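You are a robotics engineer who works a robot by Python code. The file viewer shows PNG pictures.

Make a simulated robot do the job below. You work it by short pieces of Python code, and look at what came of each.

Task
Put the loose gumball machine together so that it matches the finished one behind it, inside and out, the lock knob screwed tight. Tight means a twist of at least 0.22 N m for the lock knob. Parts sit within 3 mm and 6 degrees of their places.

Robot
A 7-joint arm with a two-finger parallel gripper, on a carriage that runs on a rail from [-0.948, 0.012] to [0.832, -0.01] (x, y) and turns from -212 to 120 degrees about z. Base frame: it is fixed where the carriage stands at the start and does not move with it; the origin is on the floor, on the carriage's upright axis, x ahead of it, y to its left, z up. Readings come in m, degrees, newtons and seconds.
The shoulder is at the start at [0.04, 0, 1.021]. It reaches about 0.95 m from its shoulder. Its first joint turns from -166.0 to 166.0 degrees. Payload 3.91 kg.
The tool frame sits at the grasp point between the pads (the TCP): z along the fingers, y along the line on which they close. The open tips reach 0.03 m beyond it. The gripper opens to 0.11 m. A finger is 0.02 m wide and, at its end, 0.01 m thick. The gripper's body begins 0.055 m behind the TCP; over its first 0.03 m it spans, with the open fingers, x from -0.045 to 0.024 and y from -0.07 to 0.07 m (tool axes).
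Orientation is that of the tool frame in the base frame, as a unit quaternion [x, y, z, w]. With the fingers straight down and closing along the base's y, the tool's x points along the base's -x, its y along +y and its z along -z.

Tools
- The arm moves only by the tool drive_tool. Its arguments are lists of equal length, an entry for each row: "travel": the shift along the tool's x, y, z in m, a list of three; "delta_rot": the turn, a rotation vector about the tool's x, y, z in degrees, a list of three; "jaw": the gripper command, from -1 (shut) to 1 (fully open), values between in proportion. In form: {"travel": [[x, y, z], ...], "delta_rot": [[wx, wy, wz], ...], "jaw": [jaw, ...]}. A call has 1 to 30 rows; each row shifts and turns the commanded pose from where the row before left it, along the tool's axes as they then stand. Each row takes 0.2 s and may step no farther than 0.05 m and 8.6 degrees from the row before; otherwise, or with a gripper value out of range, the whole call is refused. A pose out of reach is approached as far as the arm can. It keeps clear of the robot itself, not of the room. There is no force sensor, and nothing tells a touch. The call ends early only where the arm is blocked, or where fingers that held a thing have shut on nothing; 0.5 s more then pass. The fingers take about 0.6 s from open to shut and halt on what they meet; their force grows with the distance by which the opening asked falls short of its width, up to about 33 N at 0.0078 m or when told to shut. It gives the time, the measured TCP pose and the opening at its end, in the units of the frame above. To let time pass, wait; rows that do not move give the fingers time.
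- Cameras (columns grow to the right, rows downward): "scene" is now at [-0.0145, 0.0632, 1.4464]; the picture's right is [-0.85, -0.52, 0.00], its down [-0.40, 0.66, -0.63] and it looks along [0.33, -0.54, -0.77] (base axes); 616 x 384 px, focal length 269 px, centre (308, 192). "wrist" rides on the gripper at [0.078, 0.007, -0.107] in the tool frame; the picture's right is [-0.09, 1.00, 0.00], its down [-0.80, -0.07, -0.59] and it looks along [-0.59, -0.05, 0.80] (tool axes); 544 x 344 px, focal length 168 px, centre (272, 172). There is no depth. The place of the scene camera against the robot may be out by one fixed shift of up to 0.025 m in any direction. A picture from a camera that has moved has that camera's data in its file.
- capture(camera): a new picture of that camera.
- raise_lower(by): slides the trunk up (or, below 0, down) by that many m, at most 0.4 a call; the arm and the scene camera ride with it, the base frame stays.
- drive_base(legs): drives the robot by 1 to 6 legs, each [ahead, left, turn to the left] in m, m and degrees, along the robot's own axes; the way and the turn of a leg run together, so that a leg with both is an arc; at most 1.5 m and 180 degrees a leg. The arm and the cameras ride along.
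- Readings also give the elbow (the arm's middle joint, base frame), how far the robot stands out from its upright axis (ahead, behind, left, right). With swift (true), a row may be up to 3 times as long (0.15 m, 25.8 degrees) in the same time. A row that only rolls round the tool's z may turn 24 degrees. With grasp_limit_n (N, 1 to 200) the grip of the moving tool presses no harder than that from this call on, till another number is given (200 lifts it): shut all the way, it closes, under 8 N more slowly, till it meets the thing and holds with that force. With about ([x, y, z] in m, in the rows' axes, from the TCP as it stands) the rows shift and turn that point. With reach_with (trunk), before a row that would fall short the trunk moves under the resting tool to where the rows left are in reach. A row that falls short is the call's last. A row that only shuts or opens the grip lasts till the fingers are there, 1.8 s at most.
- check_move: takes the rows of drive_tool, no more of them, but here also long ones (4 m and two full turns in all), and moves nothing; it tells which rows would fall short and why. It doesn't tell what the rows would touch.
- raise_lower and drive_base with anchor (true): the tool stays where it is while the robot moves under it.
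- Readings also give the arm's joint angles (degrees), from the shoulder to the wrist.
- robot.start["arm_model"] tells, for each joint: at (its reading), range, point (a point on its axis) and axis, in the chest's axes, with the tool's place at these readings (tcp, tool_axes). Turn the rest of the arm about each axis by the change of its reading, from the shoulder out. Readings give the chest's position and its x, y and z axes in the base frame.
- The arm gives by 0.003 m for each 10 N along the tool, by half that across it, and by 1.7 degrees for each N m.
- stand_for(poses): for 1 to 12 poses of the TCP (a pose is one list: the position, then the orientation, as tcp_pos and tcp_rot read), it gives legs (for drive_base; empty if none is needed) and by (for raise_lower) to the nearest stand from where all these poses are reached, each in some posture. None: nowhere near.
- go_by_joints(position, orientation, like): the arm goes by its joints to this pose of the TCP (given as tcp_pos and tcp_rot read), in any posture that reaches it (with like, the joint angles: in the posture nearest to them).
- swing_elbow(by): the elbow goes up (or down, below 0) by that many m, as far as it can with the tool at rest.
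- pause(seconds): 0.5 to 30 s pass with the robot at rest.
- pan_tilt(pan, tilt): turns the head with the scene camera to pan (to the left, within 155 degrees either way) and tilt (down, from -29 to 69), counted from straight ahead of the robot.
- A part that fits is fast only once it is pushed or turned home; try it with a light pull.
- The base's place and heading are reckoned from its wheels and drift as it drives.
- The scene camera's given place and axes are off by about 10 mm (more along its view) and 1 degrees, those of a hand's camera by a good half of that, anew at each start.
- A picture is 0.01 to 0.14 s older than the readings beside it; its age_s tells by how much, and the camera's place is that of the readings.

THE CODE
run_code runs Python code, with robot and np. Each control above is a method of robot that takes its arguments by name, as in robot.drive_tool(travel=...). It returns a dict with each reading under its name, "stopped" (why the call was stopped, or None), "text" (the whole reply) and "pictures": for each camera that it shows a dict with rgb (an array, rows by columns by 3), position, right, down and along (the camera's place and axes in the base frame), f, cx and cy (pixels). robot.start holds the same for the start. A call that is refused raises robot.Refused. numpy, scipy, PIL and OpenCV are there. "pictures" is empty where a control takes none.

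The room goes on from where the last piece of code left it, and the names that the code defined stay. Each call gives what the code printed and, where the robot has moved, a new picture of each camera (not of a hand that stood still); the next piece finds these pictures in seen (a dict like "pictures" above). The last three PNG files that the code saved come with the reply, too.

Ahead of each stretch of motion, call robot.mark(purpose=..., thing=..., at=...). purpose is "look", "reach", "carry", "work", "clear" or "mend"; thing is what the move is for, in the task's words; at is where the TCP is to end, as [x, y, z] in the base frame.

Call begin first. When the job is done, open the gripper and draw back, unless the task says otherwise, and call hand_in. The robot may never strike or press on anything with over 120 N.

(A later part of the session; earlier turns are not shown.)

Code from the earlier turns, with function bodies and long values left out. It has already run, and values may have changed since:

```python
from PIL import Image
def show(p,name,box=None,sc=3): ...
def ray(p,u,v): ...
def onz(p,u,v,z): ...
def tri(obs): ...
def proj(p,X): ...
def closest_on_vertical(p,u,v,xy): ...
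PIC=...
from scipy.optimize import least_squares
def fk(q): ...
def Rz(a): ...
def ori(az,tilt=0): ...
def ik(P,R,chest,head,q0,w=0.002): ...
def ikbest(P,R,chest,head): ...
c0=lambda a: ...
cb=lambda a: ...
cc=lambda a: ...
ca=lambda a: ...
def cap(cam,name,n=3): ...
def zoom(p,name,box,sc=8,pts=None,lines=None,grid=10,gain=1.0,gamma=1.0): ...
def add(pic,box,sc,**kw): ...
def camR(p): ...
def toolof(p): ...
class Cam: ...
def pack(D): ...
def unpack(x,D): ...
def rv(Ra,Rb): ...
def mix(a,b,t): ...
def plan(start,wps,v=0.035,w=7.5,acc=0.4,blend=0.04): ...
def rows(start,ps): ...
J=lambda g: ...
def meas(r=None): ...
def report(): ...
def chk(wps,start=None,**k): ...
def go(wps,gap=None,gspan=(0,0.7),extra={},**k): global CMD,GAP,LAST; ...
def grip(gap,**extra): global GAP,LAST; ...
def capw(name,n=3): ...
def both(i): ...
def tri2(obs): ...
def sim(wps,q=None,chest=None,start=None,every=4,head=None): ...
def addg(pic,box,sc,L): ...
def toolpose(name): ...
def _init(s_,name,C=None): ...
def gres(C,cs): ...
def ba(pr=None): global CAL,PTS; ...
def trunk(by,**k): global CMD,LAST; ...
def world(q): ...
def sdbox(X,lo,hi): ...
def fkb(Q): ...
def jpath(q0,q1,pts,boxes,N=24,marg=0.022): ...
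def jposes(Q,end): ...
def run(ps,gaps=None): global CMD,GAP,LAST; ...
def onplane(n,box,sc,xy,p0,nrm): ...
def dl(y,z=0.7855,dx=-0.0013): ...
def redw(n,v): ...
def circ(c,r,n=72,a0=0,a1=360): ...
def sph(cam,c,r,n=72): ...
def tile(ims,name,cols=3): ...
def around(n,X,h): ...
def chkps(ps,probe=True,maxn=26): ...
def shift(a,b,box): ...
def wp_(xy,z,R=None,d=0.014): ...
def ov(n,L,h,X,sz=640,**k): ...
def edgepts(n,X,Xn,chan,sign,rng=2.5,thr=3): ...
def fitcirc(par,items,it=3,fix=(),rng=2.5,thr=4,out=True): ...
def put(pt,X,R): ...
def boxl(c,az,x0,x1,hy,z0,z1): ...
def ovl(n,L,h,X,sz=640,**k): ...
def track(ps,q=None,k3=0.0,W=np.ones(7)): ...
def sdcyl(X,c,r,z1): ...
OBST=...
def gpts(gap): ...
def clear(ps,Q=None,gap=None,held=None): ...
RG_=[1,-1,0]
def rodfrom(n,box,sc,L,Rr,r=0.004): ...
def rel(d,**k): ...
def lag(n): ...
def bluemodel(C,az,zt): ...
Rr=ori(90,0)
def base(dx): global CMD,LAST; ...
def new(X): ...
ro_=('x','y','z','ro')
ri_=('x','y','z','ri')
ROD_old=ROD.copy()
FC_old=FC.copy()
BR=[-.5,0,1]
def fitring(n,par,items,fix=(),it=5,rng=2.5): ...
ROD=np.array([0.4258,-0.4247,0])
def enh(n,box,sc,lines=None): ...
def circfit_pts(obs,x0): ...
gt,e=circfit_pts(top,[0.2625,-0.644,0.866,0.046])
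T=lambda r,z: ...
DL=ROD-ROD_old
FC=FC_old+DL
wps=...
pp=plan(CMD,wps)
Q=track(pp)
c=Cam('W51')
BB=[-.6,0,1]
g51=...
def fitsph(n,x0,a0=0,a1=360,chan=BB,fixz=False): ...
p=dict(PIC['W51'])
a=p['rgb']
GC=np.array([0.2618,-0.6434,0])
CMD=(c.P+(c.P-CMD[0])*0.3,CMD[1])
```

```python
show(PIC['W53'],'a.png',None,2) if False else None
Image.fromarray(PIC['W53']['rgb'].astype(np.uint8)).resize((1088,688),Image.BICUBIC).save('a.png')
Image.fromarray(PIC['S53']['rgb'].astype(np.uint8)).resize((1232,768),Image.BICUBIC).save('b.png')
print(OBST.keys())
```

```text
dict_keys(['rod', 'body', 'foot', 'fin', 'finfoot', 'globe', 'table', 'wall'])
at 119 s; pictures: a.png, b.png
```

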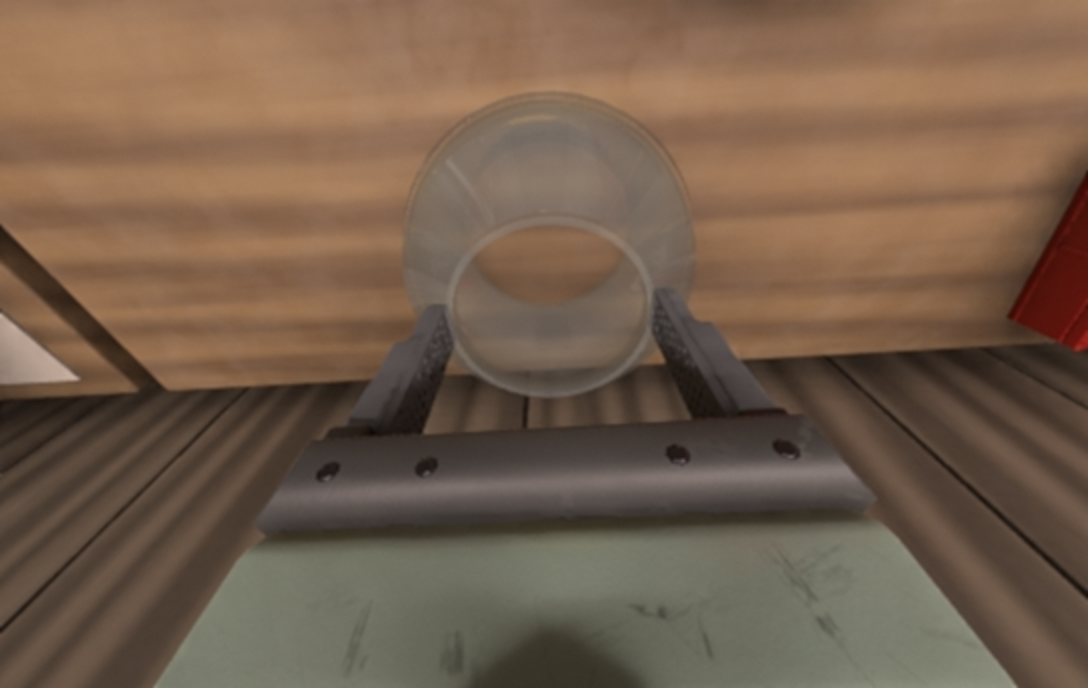

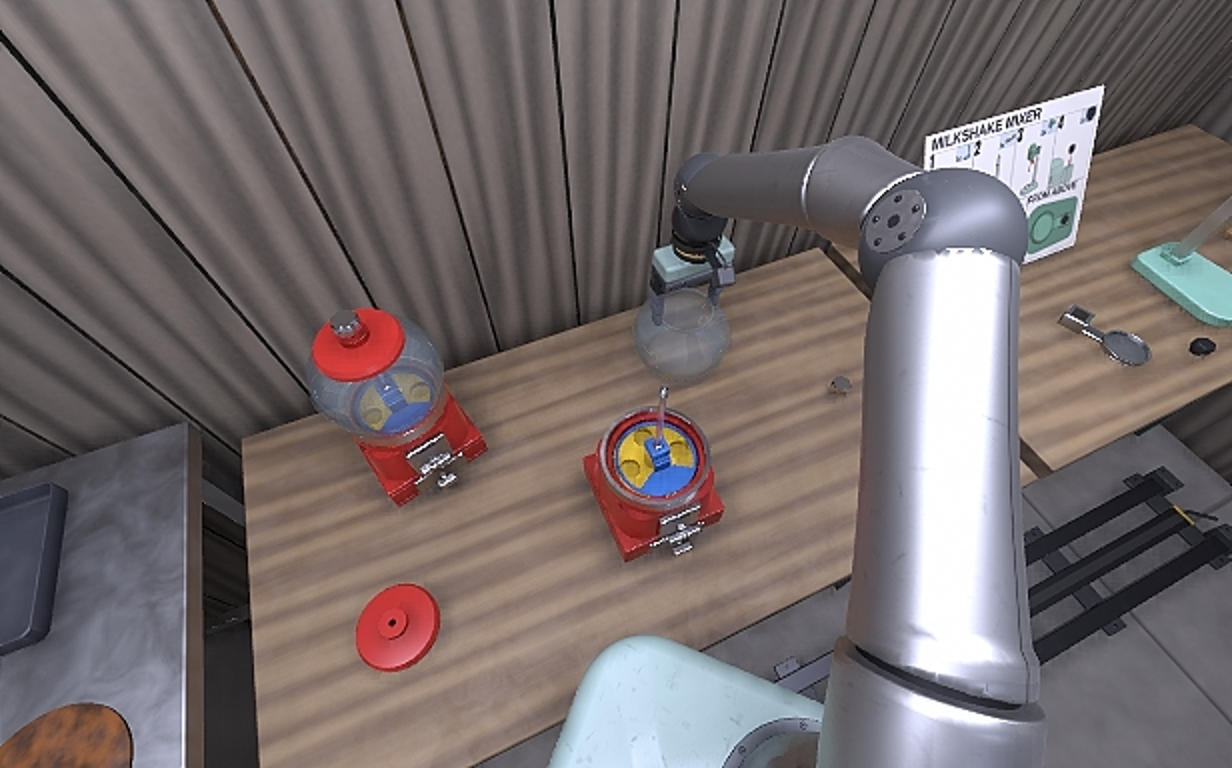

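```python
robot.mark(purpose='carry',thing='globe',at=[0.426,-0.425,1.022])
rel([0,0,0.012],v=0.005,acc=0.15)
both(54)
print(shift('W53','W54',(222,150,330,205)), shift('W53','W54',(240,100,310,118)))
tile([zoom(PIC['W53'],None,(180,30,370,220),4),zoom(PIC['W54'],None,(180,30,370,220),4),zoom(PIC['S53'],None,(295,110,390,205),8),zoom(PIC['S54'],None,(295,110,390,205),8)],'a.png',2)
```

```text
4 rows t 120.1 stop None tcp [ 0.2629 -0.6424  0.9048] err mm [1.1 1.  1.8] rot err(base) [ 0.08 -0.08  0.  ] gap 0.0911 q [-7.8, 61.3, 33.4, 70.3, -34.5, 58.2, -0.8] chest [0.5184, -0.007, 1.1175]
W54 cam-derived err mm [ 1.8  0.  -0.6] [ 0.01 -0.17 -0.11]
(array([-0.06, -0.62], dtype=float32), 0.954) (array([ 0.02, -0.01], dtype=float32), 0.831)
at 120 s; pictures: scene, wrist, a.png
```

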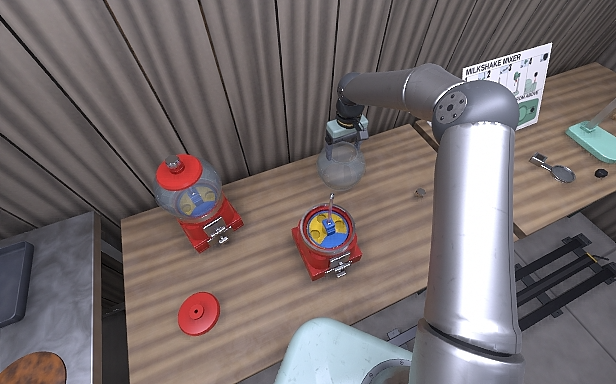

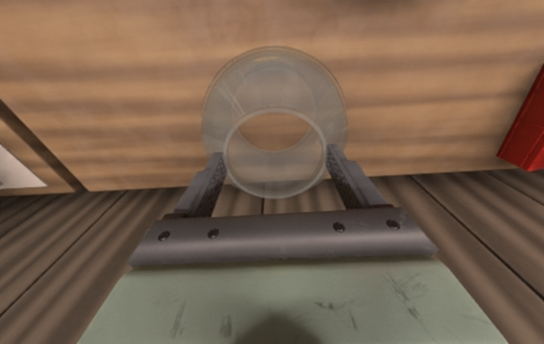

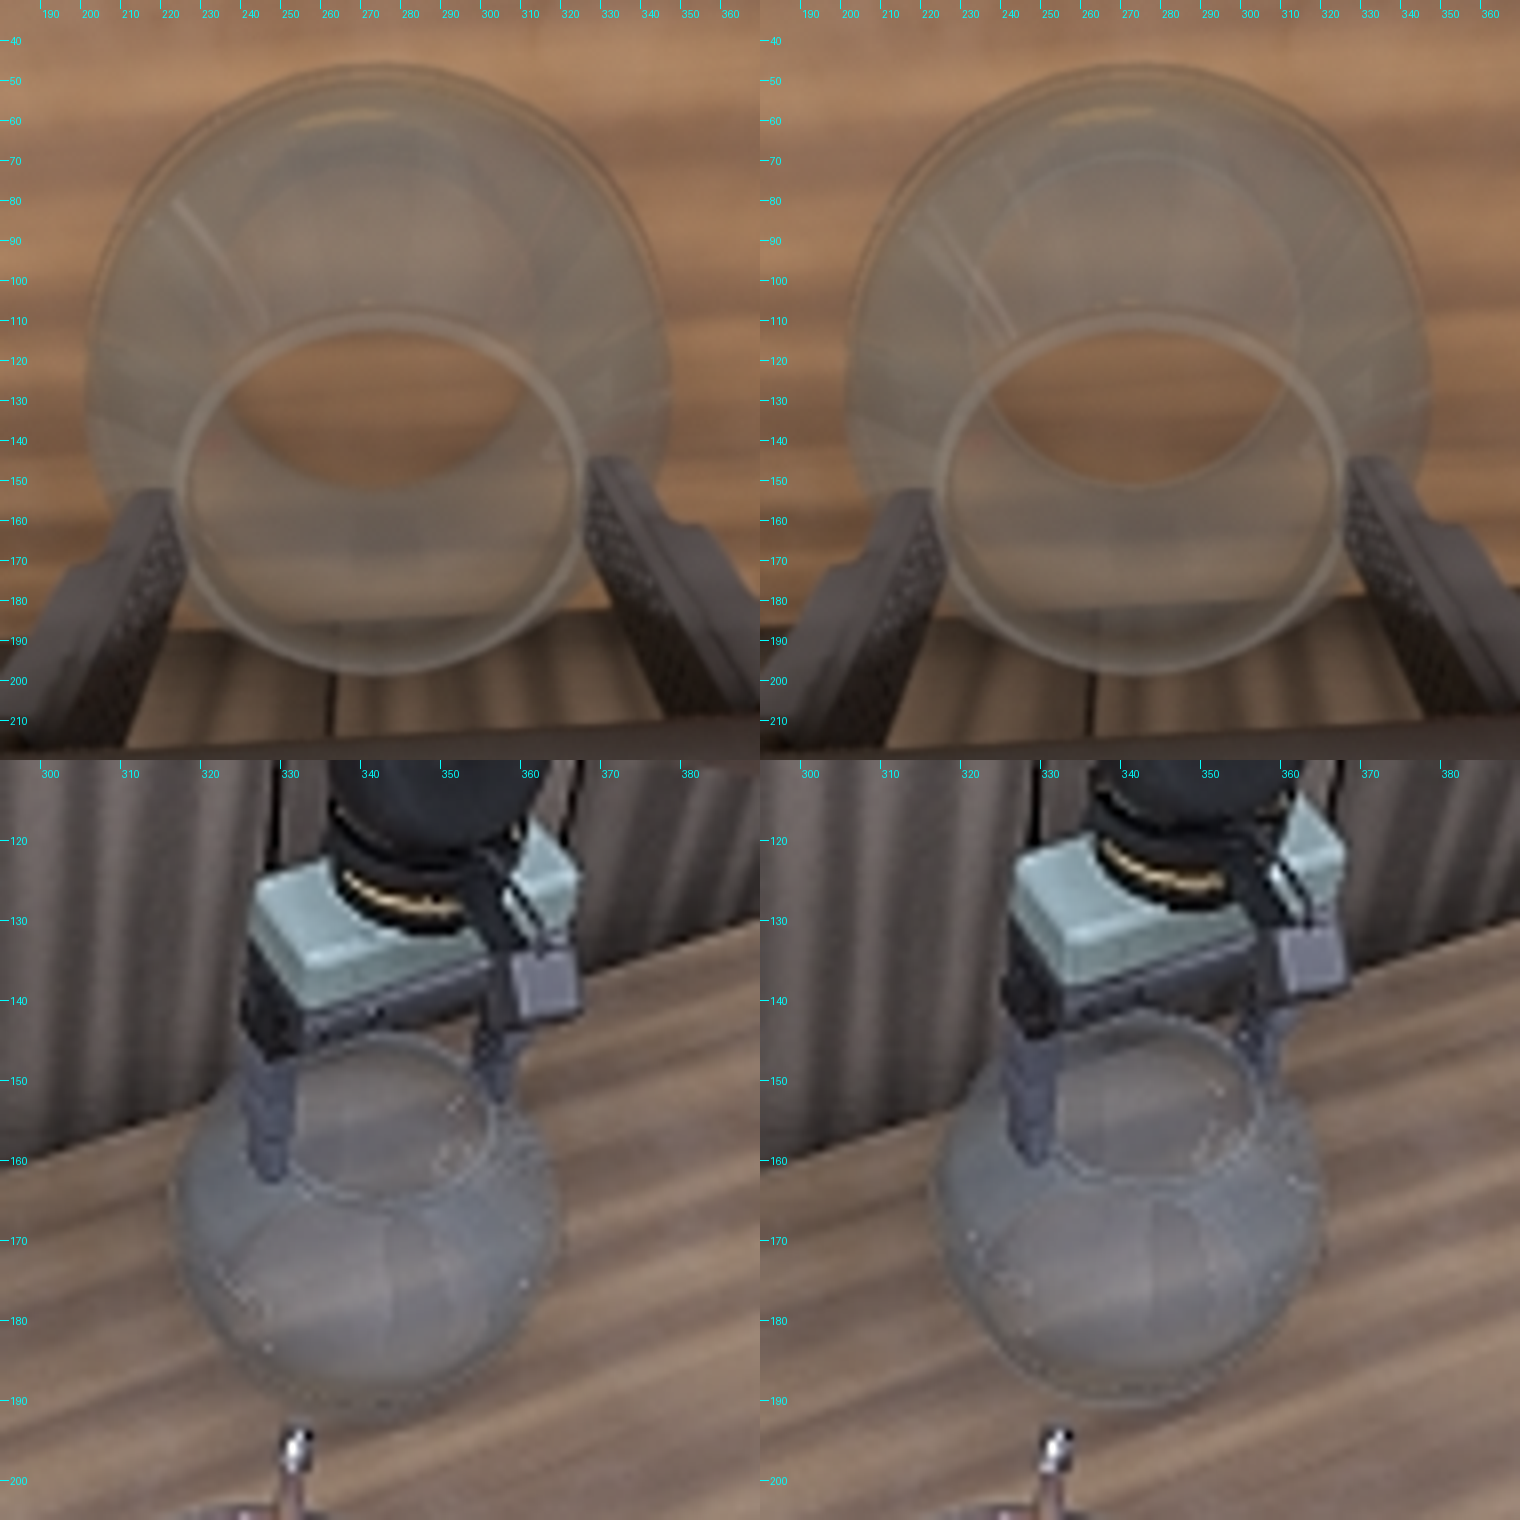

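```python
c=Cam('W54');print(c.P,c.o)
print(BB)
for n in ['W53','W54']:
    c=Cam(n)
    GR=np.array([1,1,1])/3
    p=fitcirc(dict(x=c.P[0],y=c.P[1],z=c.P[2]-0.022,ro=0.047,ri=0.0437),[(n,ro_,(125,235),BB,1),(n,ri_,(-40,40),BB,-1)],fix=('ro','ri'))
    print(n,'top in hand',(np.array([p['x'],p['y'],p['z']])-c.P).round(4))
    p=fitcirc(dict(x=c.P[0],y=c.P[1],z=c.P[2]-0.149,ri=0.061),[(n,ri_,(115,245),BB,-1)],fix=('z',))
    print(n,'bottom in hand',(np.array([p['x'],p['y'],p['z']])-c.P).round(4))
c=Cam('W54')
tile([enh('W54',(195,40,355,205),5),zoom(PIC['W54'],None,(195,40,355,205),5,gain=1.7,gamma=2.5),zoom(PIC['W54'],None,(195,40,355,205),5,gain=1.7,gamma=2.5,pts=c.proj(circ([p['x'],p['y'],p['z']],p['ri'],48)))],'a.png',2)
wps=[((CMD[0][0],CMD[0][1],1.0),Rr,0.02,0.05),((0.315,-0.572,1.225),Rr,0.025,0.07),((ROD[0],ROD[1],1.225),Rr,0.025,0.03),((ROD[0],ROD[1],1.10),Rr,0.02)]
ps=plan(CMD,wps,acc=0.15);Q=track(ps);print(Q[::4].round(0));chkps(ps)
for P,R in ps: print(P.round(3), 'bottom',round(P[2]-0.15,3),'dist to rod',round(np.linalg.norm(P[:2]-ROD[:2]),3))
```

```text
[ 0.2628 -0.6431  0.9034] [ 0.2659 -0.5613  1.0083]
[-0.6, 0, 1]
{'x': 0.2623, 'y': -0.6429, 'z': 0.8685, 'ro': 0.047, 'ri': 0.0437}
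[('W53', 27, 0.19), ('W53', 20, 0.1)]
W53 top in hand [-0.      0.0002 -0.0222]
{'x': 0.2624, 'y': -0.6415, 'z': 0.7417, 'ri': 0.0633}
[('W53', 32, 0.18)]
W53 bottom in hand [-0.      0.0016 -0.149 ]
{'x': 0.2627, 'y': -0.6429, 'z': 0.881, 'ro': 0.047, 'ri': 0.0437}
[('W54', 27, 0.19), ('W54', 20, 0.08)]
W54 top in hand [-0.0001  0.0002 -0.0224]
{'x': 0.2625, 'y': -0.6418, 'z': 0.7544, 'ri': 0.0601}
[('W54', 32, 0.1)]
W54 bottom in hand [-0.0003  0.0012 -0.149 ]
[[ -8.  61.  33.  70. -35.  58.  -1.]
 [ -7.  57.  35.  69. -33.  64.  -2.]
 [ -5.  48.  38.  71. -29.  70.  -3.]
 [ -3.  39.  42.  73. -25.  77.  -3.]
 [  1.  27.  45.  79. -19.  81.  -3.]
 [  9.  11.  50.  98.  -9.  75.  -4.]
 [ 12.   3.  51. 112.  -3.  66.  -7.]
 [ 10.   9.  51. 119.  -9.  55.  -1.]]
26 every row is in reach
[ 0.262 -0.643  0.906] bottom 0.756 dist to rod 0.273
[ 0.262 -0.643  0.913] bottom 0.763 dist to rod 0.273
[ 0.262 -0.643  0.926] bottom 0.776 dist to rod 0.273
[ 0.262 -0.643  0.944] bottom 0.794 dist to rod 0.273
[ 0.262 -0.643  0.964] bottom 0.814 dist to rod 0.273
[ 0.263 -0.642  0.985] bottom 0.835 dist to rod 0.271
[ 0.265 -0.638  1.007] bottom 0.857 dist to rod 0.267
[ 0.269 -0.634  1.029] bottom 0.879 dist to rod 0.261
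[ 0.274 -0.627  1.052] bottom 0.902 dist to rod 0.253
[ 0.28  -0.619  1.075] bottom 0.925 dist to rod 0.244
[ 0.285 -0.612  1.098] bottom 0.948 dist to rod 0.234
[ 0.291 -0.605  1.121] bottom 0.971 dist to rod 0.225
[ 0.296 -0.598  1.145] bottom 0.995 dist to rod 0.216
[ 0.302 -0.59   1.167] bottom 1.017 dist to rod 0.207
[ 0.309 -0.58   1.189] bottom 1.039 dist to rod 0.194
[ 0.32  -0.566  1.206] bottom 1.056 dist to rod 0.177
[ 0.333 -0.549  1.218] bottom 1.068 dist to rod 0.155
[ 0.347 -0.529  1.224] bottom 1.074 dist to rod 0.131
[ 0.362 -0.51   1.225] bottom 1.075 dist to rod 0.106
[ 0.377 -0.49   1.225] bottom 1.075 dist to rod 0.082
[ 0.392 -0.47   1.225] bottom 1.075 dist to rod 0.057
[ 0.407 -0.45   1.225] bottom 1.075 dist to rod 0.032
[ 0.42  -0.432  1.219] bottom 1.069 dist to rod 0.009
[ 0.426 -0.425  1.201] bottom 1.051 dist to rod 0.0
[ 0.426 -0.425  1.181] bottom 1.031 dist to rod 0.0
[ 0.426 -0.425  1.161] bottom 1.011 dist to rod 0.0
[ 0.426 -0.425  1.141] bottom 0.991 dist to rod 0.0
[ 0.426 -0.425  1.123] bottom 0.973 dist to rod 0.0
[ 0.426 -0.425  1.11 ] bottom 0.96 dist to rod 0.0
[ 0.426 -0.425  1.103] bottom 0.953 dist to rod 0.0
[ 0.426 -0.425  1.1  ] bottom 0.95 dist to rod 0.0
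at 120 s; pictures: scene, wrist, a.png
```

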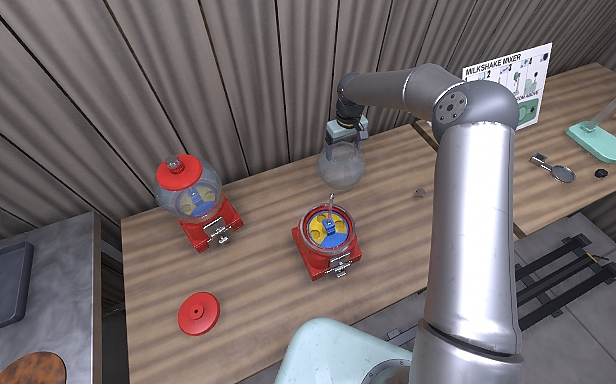

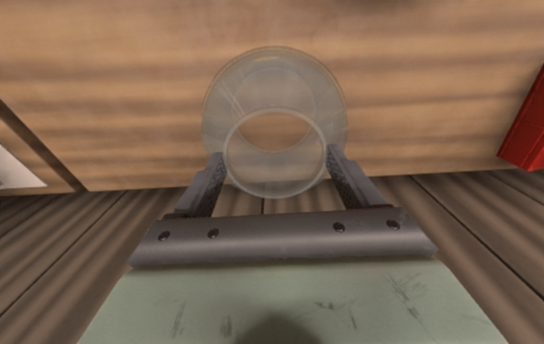

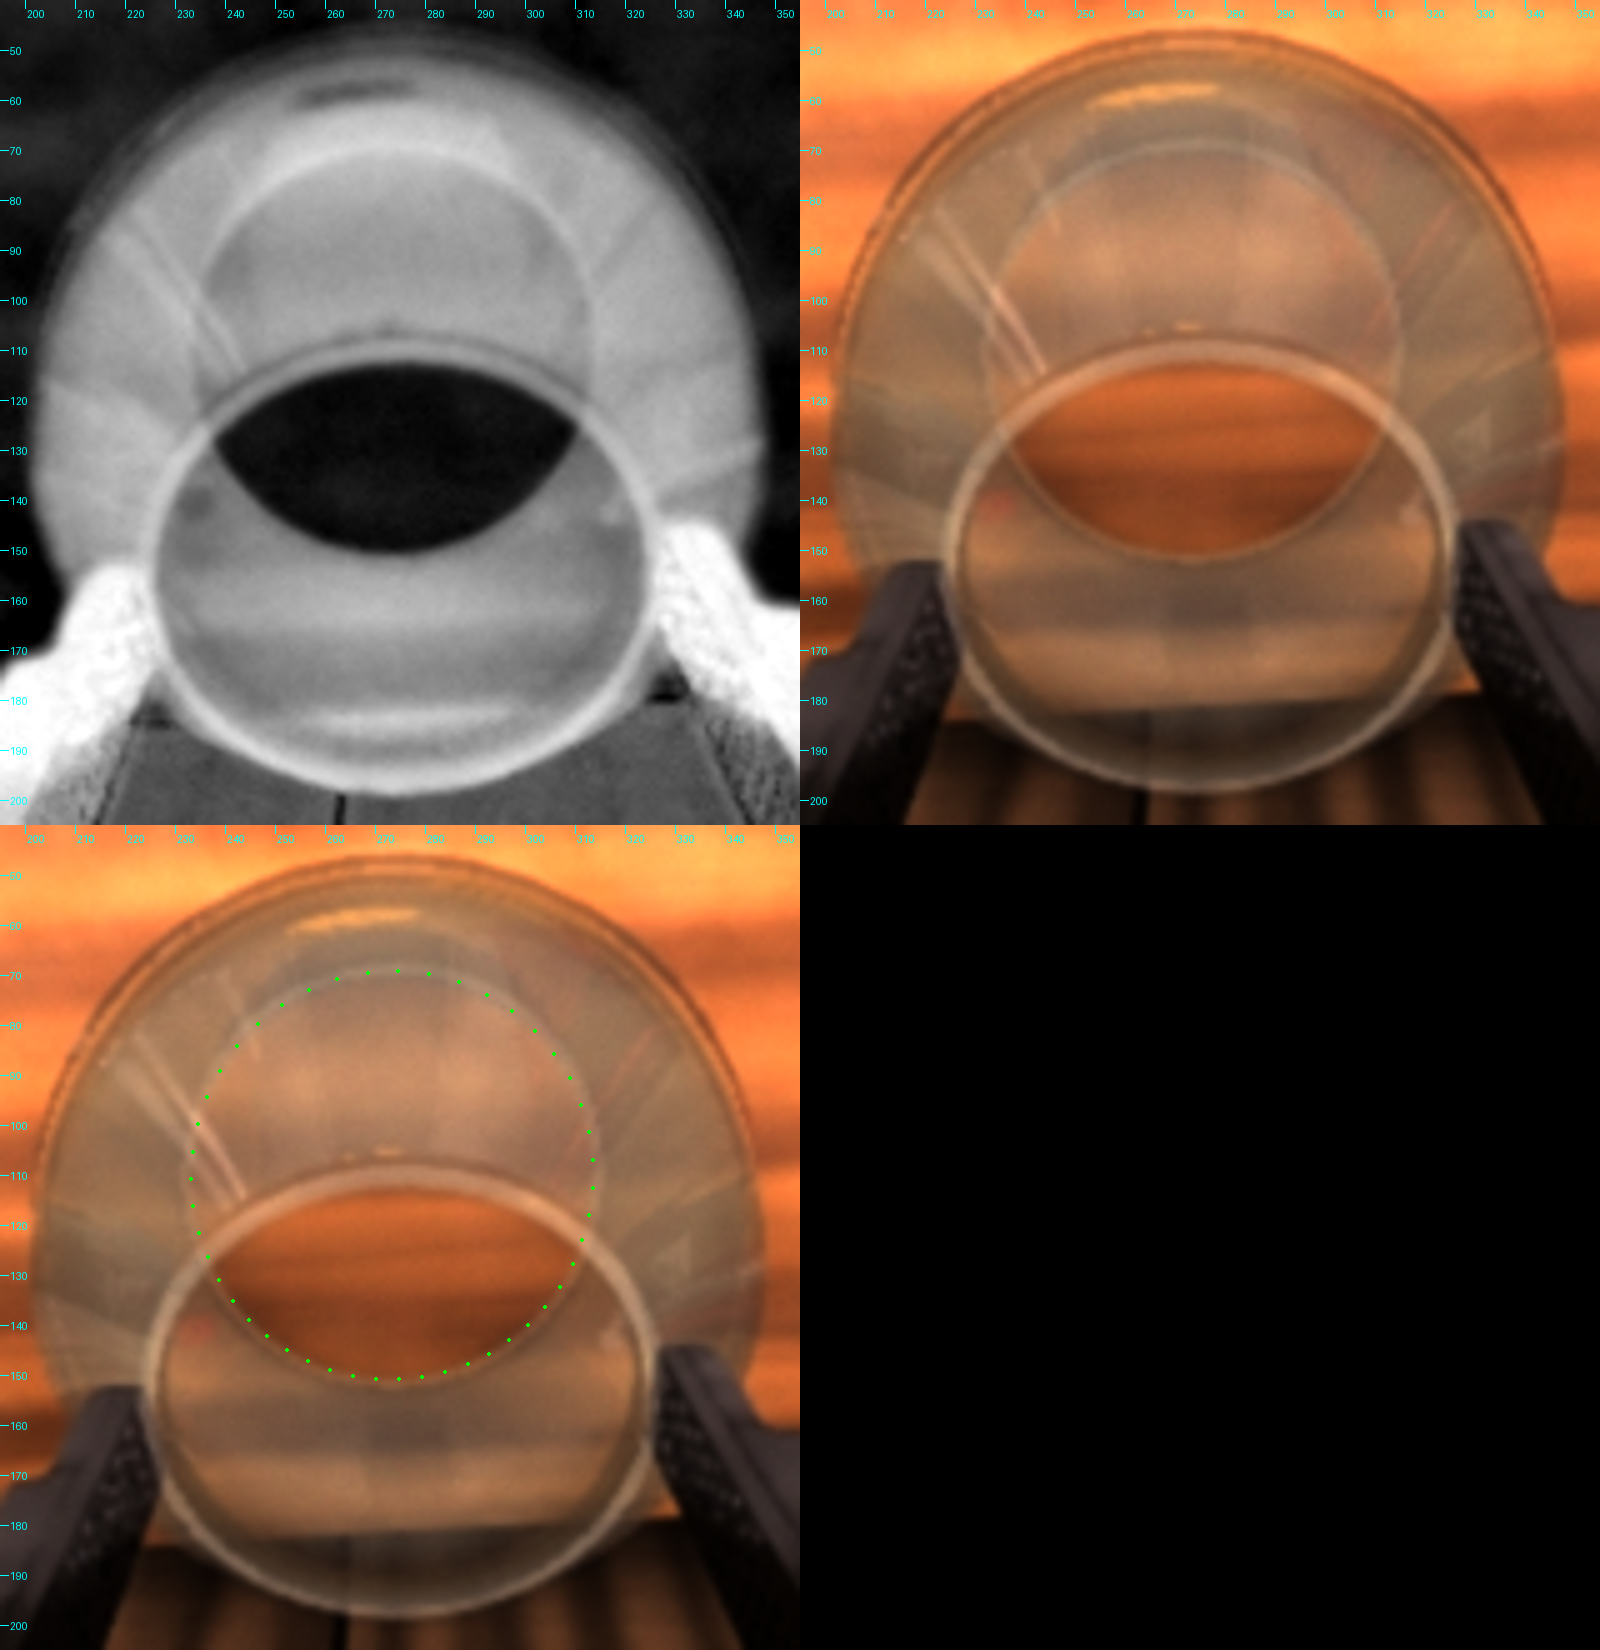

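```python
c=Cam('W54');CMD=(c.P.copy(),CMD[1])
tg=np.array([0.4263,-0.4250])-np.array([-0.0003,0.0012])
wps=[((CMD[0][0],CMD[0][1],0.97),Rr,0.024,0.05),((0.325,-0.56,1.212),Rr,0.026,0.07),((tg[0],tg[1],1.212),Rr,0.026,0.04),((tg[0],tg[1],1.045),Rr,0.024)]
ps=plan(CMD,wps,acc=0.15);print(len(ps))
d=np.array([np.linalg.norm(P[:2]-ROD[:2]) for P,R in ps]);z=np.array([P[2]-0.15 for P,R in ps]);print(np.c_[d,z].round(3)[10:24].T)
if len(ps)<=30 and chkps(ps):
    go(wps,acc=0.15);both(55)
    print(shift('W54','W55',(240,100,310,118)))
    tile([zoom(PIC['W55'],None,(195,40,355,205),5),zoom(PIC['S55'],None,(285,170,375,265),8)],'a.png',2)
```

```text
30
[[0.213 0.202 0.192 0.178 0.159 0.136 0.111 0.085 0.059 0.033 0.011 0.002 0.002 0.002]
 [0.96  0.983 1.007 1.028 1.045 1.057 1.061 1.062 1.062 1.062 1.052 1.03  1.006 0.983]]
26 every row is in reach
30 rows t 126.4 stop None tcp [ 0.4275 -0.426   1.0461] err mm [0.9 0.2 1.1] rot err(base) [-0.   -0.16  0.  ] gap 0.0911 q [4.9, 16.9, 47.8, 123.3, -17.2, 46.5, 7.5] chest [0.5183, -0.0071, 1.1172]
W55 cam-derived err mm [0.6 0.  0.4] [-0.04 -0.07 -0.09]
(array([0.05, 0.01], dtype=float32), 0.389)
at 126 s; pictures: scene, wrist, a.png
```

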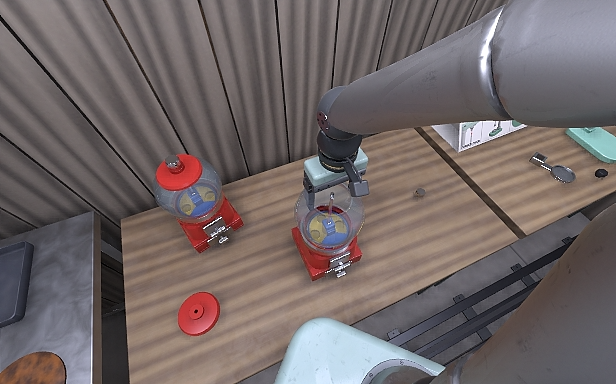

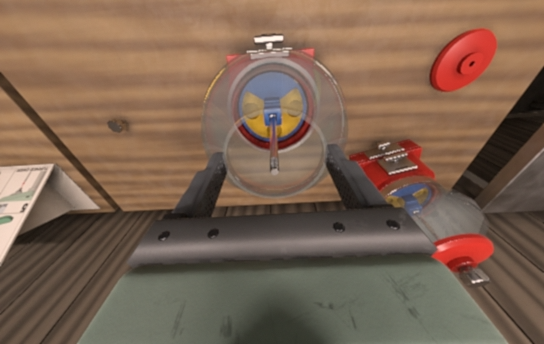

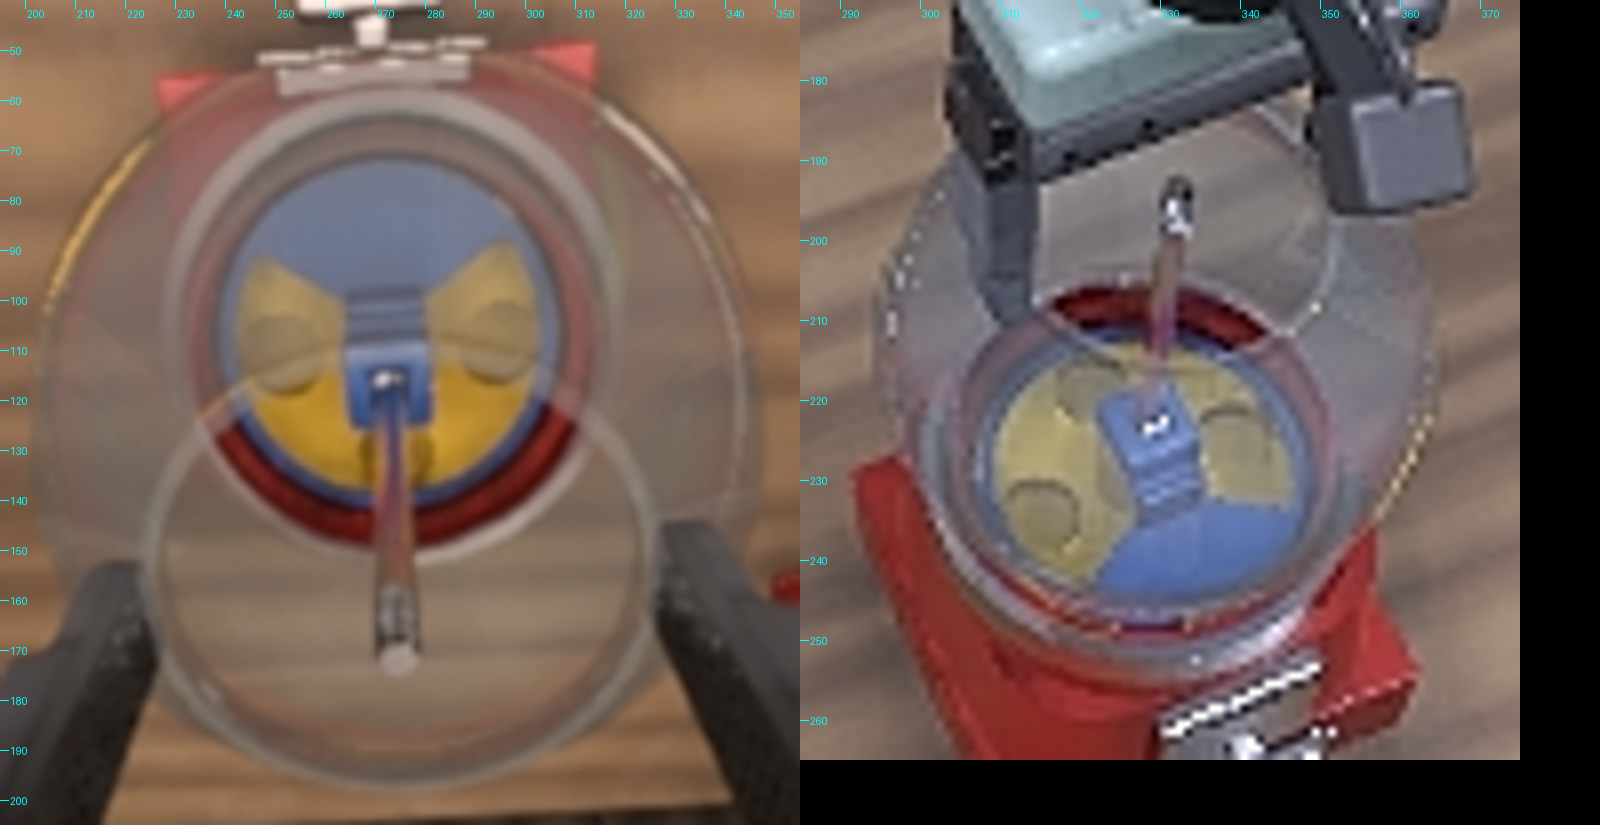

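```python
c=Cam('W55');print(c.P,CMD[0])
p=fitcirc(dict(x=ROD[0],y=ROD[1],z=0.8708,ro=0.0547),[('W55',ro_,(0,360),BR,1)],fix=('z',))
print('globe foot',c.P+np.array([-0.0003,0.0012,-0.149]))
print('rod tip',c.onz(274.5,171.7,1.0394))
F=c.P+np.array([-0.0003,0.0012,-0.149])
tile([zoom(PIC['W55'],None,(220,50,330,180),7,pts=np.vstack([c.proj(circ(F,0.0601,40)),c.proj(circ([p['x'],p['y'],0.883],0.072,60)),c.proj(circ([ROD[0],ROD[1],1.0394],0.0031,12))])),zoom(PIC['W55'],None,(220,50,330,180),7)],'a.png',2)
```

```text
[ 0.4271 -0.4261  1.0455] [ 0.4266 -0.4262  1.045 ]
{'x': 0.4258, 'y': -0.4256, 'z': 0.8708, 'ro': 0.0551}
[('W55', 88, 0.09)]
globe foot [ 0.4268 -0.4249  0.8965]
rod tip [ 0.4262 -0.4252  1.0394]
at 126 s; pictures: a.png
```

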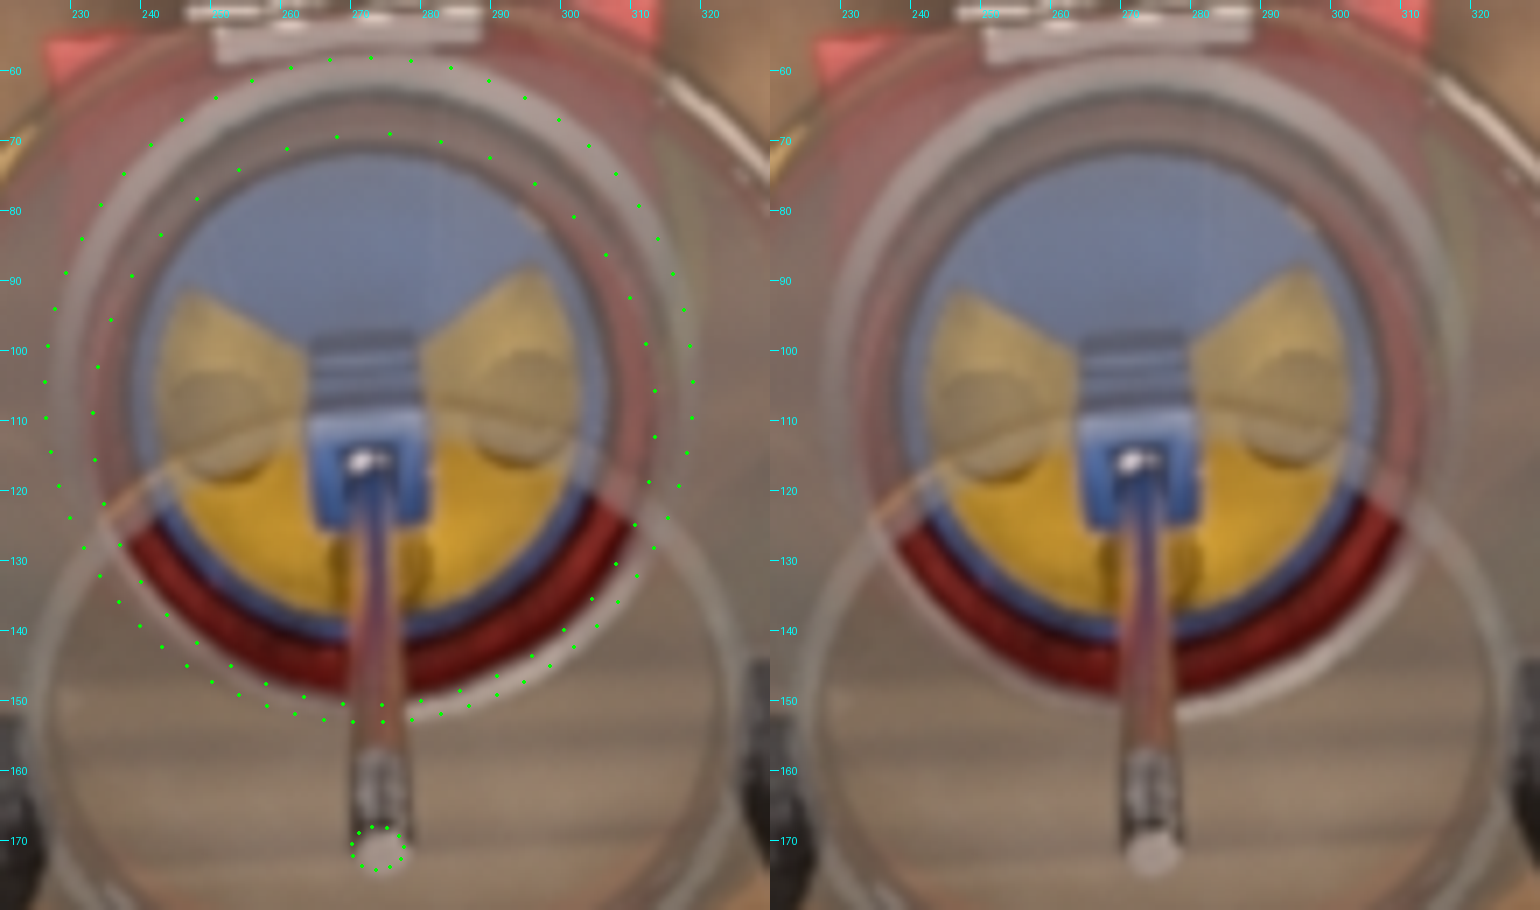

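```python
P0=CMD[0]+np.array([-0.0007,-0.0004,0])
go([((P0[0],P0[1],1.037),Rr,0.006),((P0[0],P0[1],1.0215),Rr,0.004)],acc=0.15)
both(56);print(lag('W56')*1e3, shift('W55','W56',(222,165,330,205)))
tile([zoom(PIC['W56'],None,(195,40,355,205),5),zoom(PIC['S56'],None,(285,170,375,265),8)],'a.png',2)
```

```text
7 rows t 127.9 stop None tcp [ 0.4255 -0.4263  1.0256] err mm [-0.4  0.3  4.1] rot err(base) [-0.08 -0.24  0.  ] gap 0.0911 q [2.9, 19.7, 45.7, 124.1, -20.2, 43.7, 9.8] chest [0.5184, -0.0067, 1.1174]
W56 cam-derived err mm [-0.3 -1.2  3.4] [ 0.03 -0.17 -0.01]
[-0.3511 -0.4257  3.7727] (array([-0.07, -3.49], dtype=float32), 0.367)
at 128 s; pictures: scene, wrist, a.png
```

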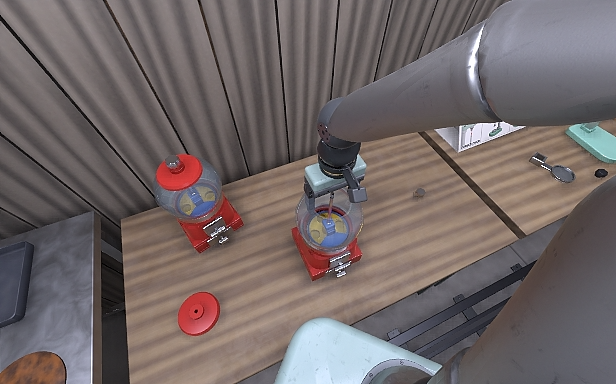

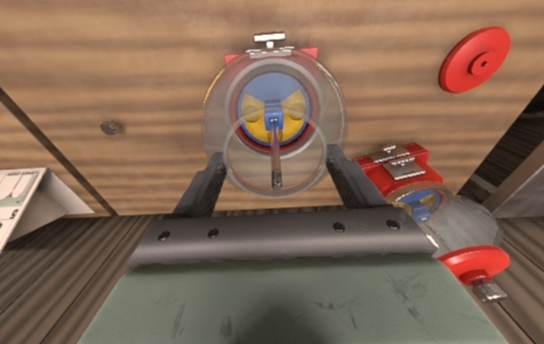

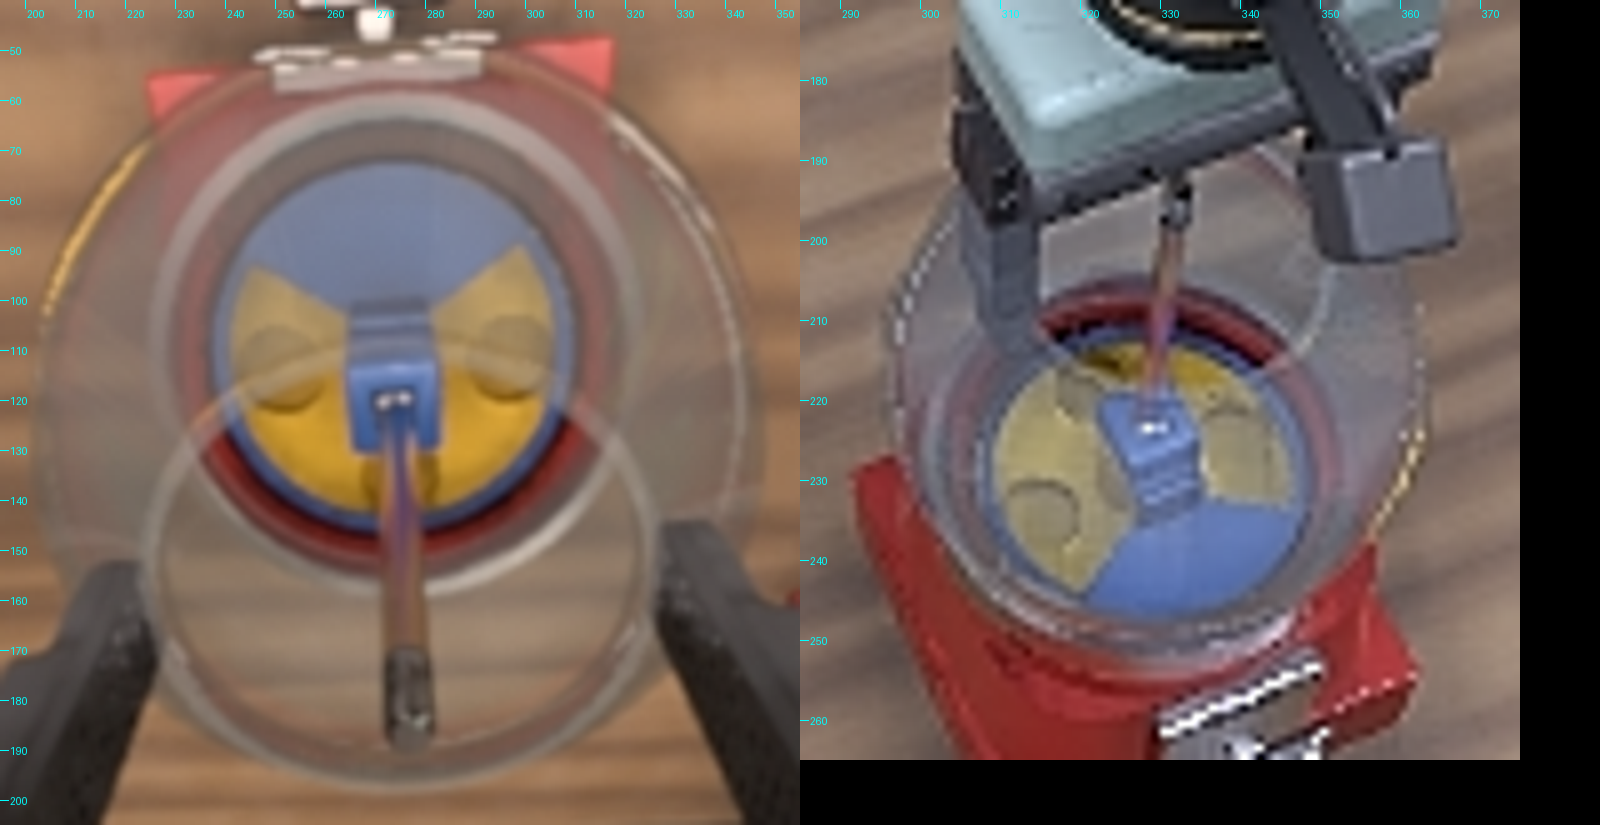

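```python
print([ (k, PIC[k]['position'].round(2) if hasattr(PIC[k]['position'],'round') else np.round(PIC[k]['position'],2)) for k in PIC if k[0]=='W' and k[1:].isdigit() and int(k[1:])>40])
tile([zoom(PIC['W56'],None,(345,135,525,315),4.4),zoom(PIC['S56'],None,(145,145,255,255),7),zoom(PIC['W56'],None,(425,15,525,105),8),zoom(PIC['S56'],None,(170,285,230,345),12)],'a.png',2)
```

```text
[('W41', array([ 0.1 , -0.26,  1.04])), ('W43', array([ 0.1 , -0.26,  1.04])), ('W44', array([ 0.11, -0.24,  0.88])), ('W45', array([ 0.11, -0.24,  0.88])), ('W46', array([ 0.11, -0.25,  0.9 ])), ('W47', array([ 0.51, -0.34,  1.03])), ('W48', array([ 0.5 , -0.35,  1.01])), ('W49', array([ 0.5 , -0.35,  1.01])), ('W50', array([ 0.5 , -0.35,  1.01])), ('W51', array([ 0.27, -0.57,  1.04])), ('W52', array([ 0.27, -0.56,  1.  ])), ('W53', array([ 0.27, -0.56,  1.  ])), ('W54', array([ 0.27, -0.57,  1.01])), ('W55', array([ 0.43, -0.35,  1.15])), ('W56', array([ 0.43, -0.35,  1.13]))]
at 128 s; pictures: a.png
```

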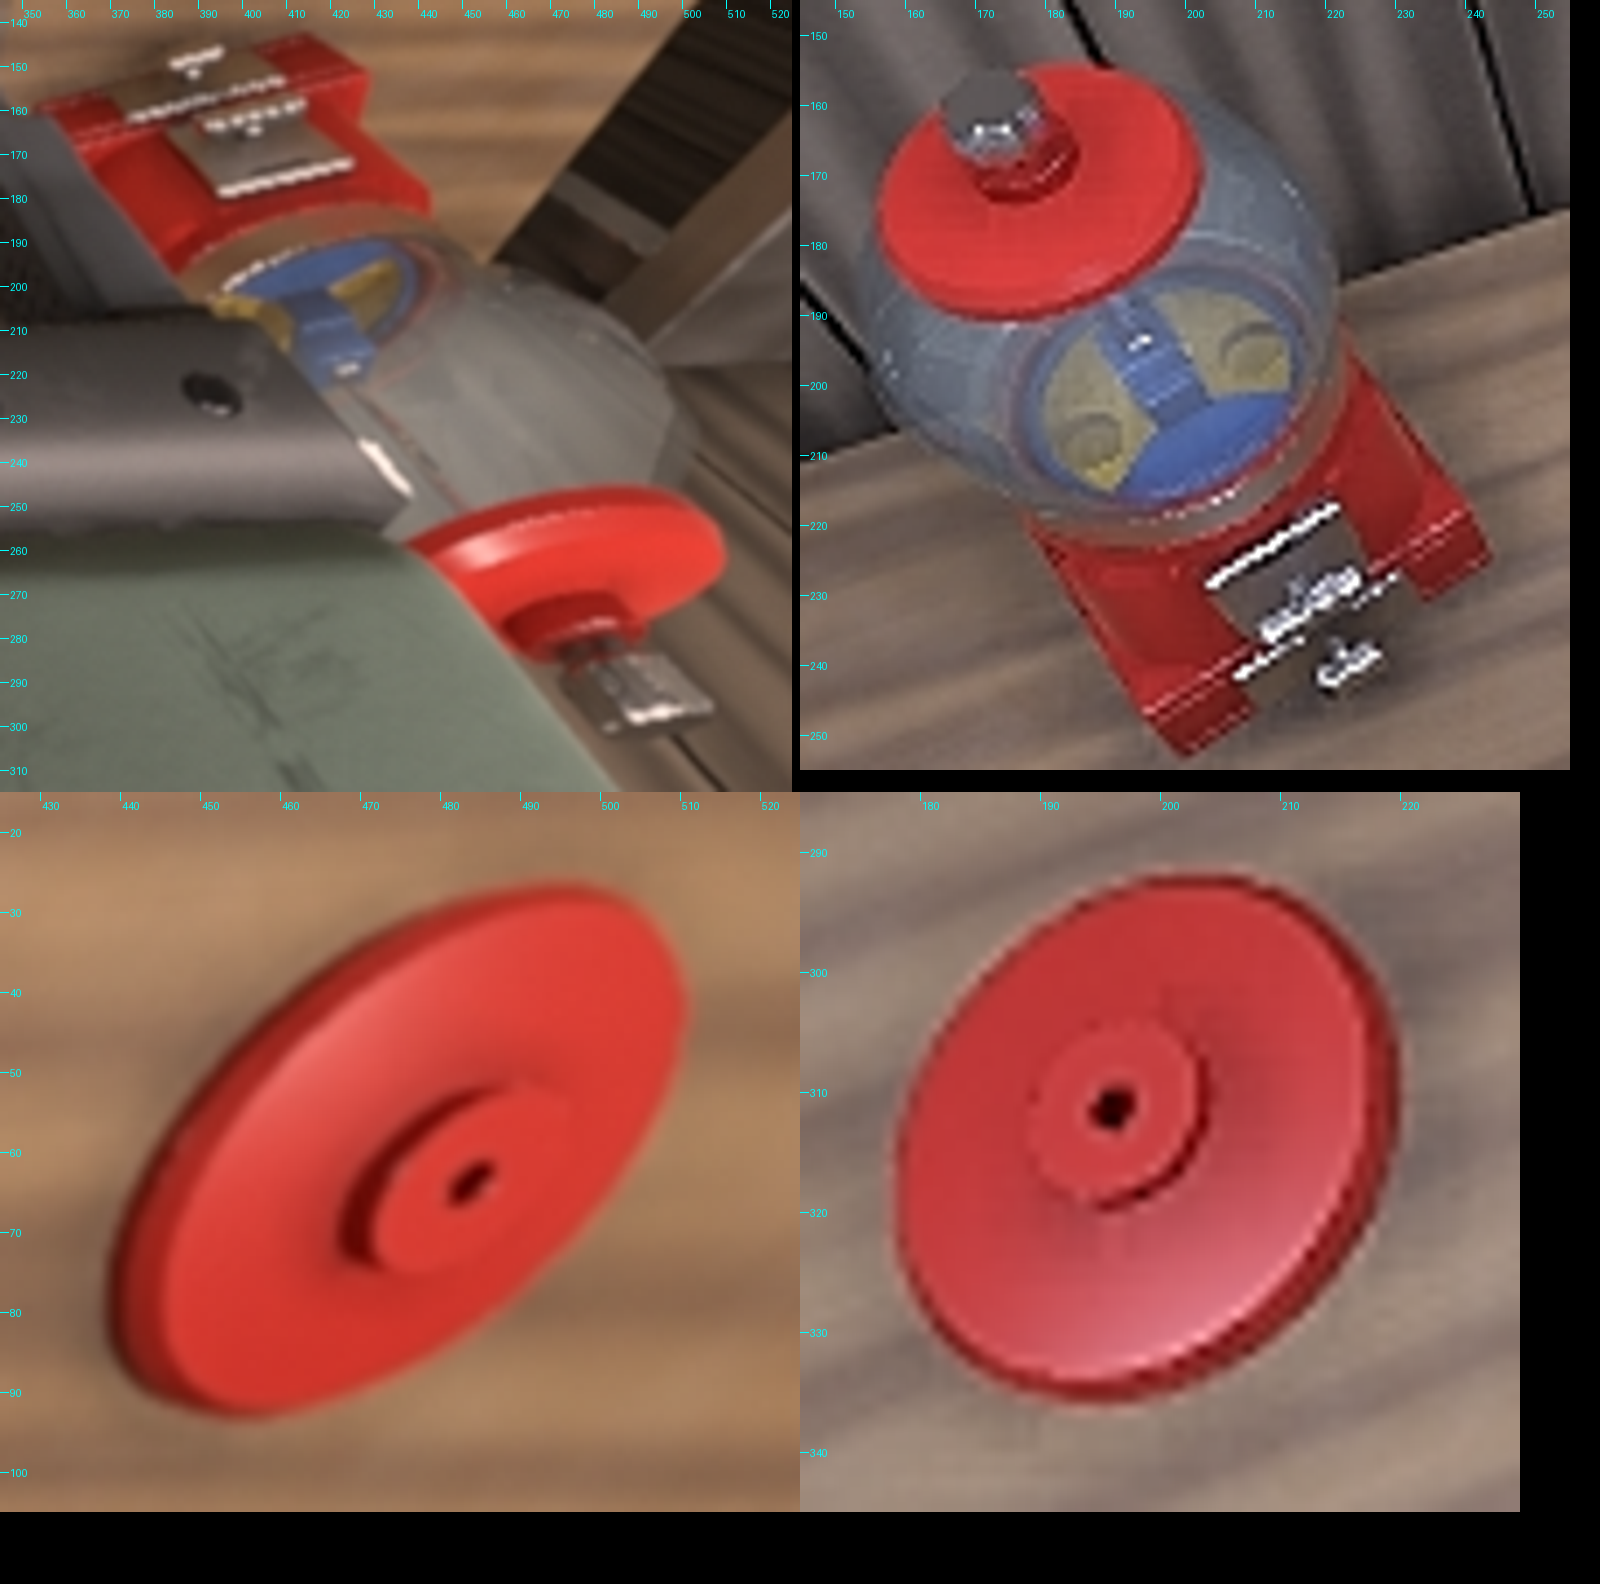

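```python
print(RG_)
b_=('x','y','zb','r');t_=('x','y','zt','r')
pl=fitcirc(dict(x=0.814,y=-0.397,zb=0.7415,zt=0.751,r=0.055),[(n,b_,(-75,75),RG_,1) for n in('W55','W56','S56')]+[(n,t_,(105,255),RG_,1) for n in('W55','W56','S56')],it=5,rng=3)
pf=fitcirc(dict(x=FC[0],y=FC[1],zb=0.995,zt=1.005,r=pl['r']),[(n,b_,(-10,75),RG_,1) for n in('W55','W56')]+[('S56',b_,(-75,75),RG_,1),('S56',t_,(105,160),RG_,1),('S56',t_,(200,255),RG_,1)]+[(n,t_,(90,125),RG_,1) for n in('W55','W56')],it=5,rng=4)
ims=[]
for n,box,sc,p in[('W56',(420,230,520,310),8,pf),('S56',(145,145,215,200),11,pf),('W56',(425,15,525,105),8,pl),('S56',(170,285,230,345),12,pl)]:
    c=Cam(n);ims.append(zoom(PIC[n],None,box,sc,pts=np.vstack([c.proj(circ([p['x'],p['y'],p[k]],p['r'],60)) for k in('zb','zt')])))
tile(ims,'a.png',2)
def sphz(ns,xy,z0,r0,fixr=False):
    x=np.array([z0,r0])
    def P3(c,x,A):
        C=np.r_[xy,x[0]];d=C-c.o;L=np.linalg.norm(d);d/=L;u=np.cross(d,[0,0,1.]);u/=np.linalg.norm(u);v=np.cross(d,u);r=x[1]
        return C-d*r*r/L+r*np.sqrt(1-(r/L)**2)*(np.outer(np.cos(A),u)+np.outer(np.sin(A),v))
    return [Cam(n).proj(P3(Cam(n),x,np.radians(np.arange(0,360,6.)))) for n in ns]
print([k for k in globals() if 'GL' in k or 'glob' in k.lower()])
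x=fitsph('W53',[0.2624,-0.6425,0.795,0.081]);print(x)
```

```text
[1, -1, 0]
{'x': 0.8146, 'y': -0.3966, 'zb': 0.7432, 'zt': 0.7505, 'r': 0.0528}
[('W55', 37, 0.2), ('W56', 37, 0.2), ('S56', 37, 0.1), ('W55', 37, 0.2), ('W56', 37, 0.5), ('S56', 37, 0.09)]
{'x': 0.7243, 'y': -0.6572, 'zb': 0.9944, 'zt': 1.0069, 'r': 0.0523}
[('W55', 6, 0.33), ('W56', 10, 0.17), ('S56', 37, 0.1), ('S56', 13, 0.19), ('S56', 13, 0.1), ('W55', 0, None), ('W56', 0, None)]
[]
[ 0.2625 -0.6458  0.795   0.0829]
at 128 s; pictures: a.png
```

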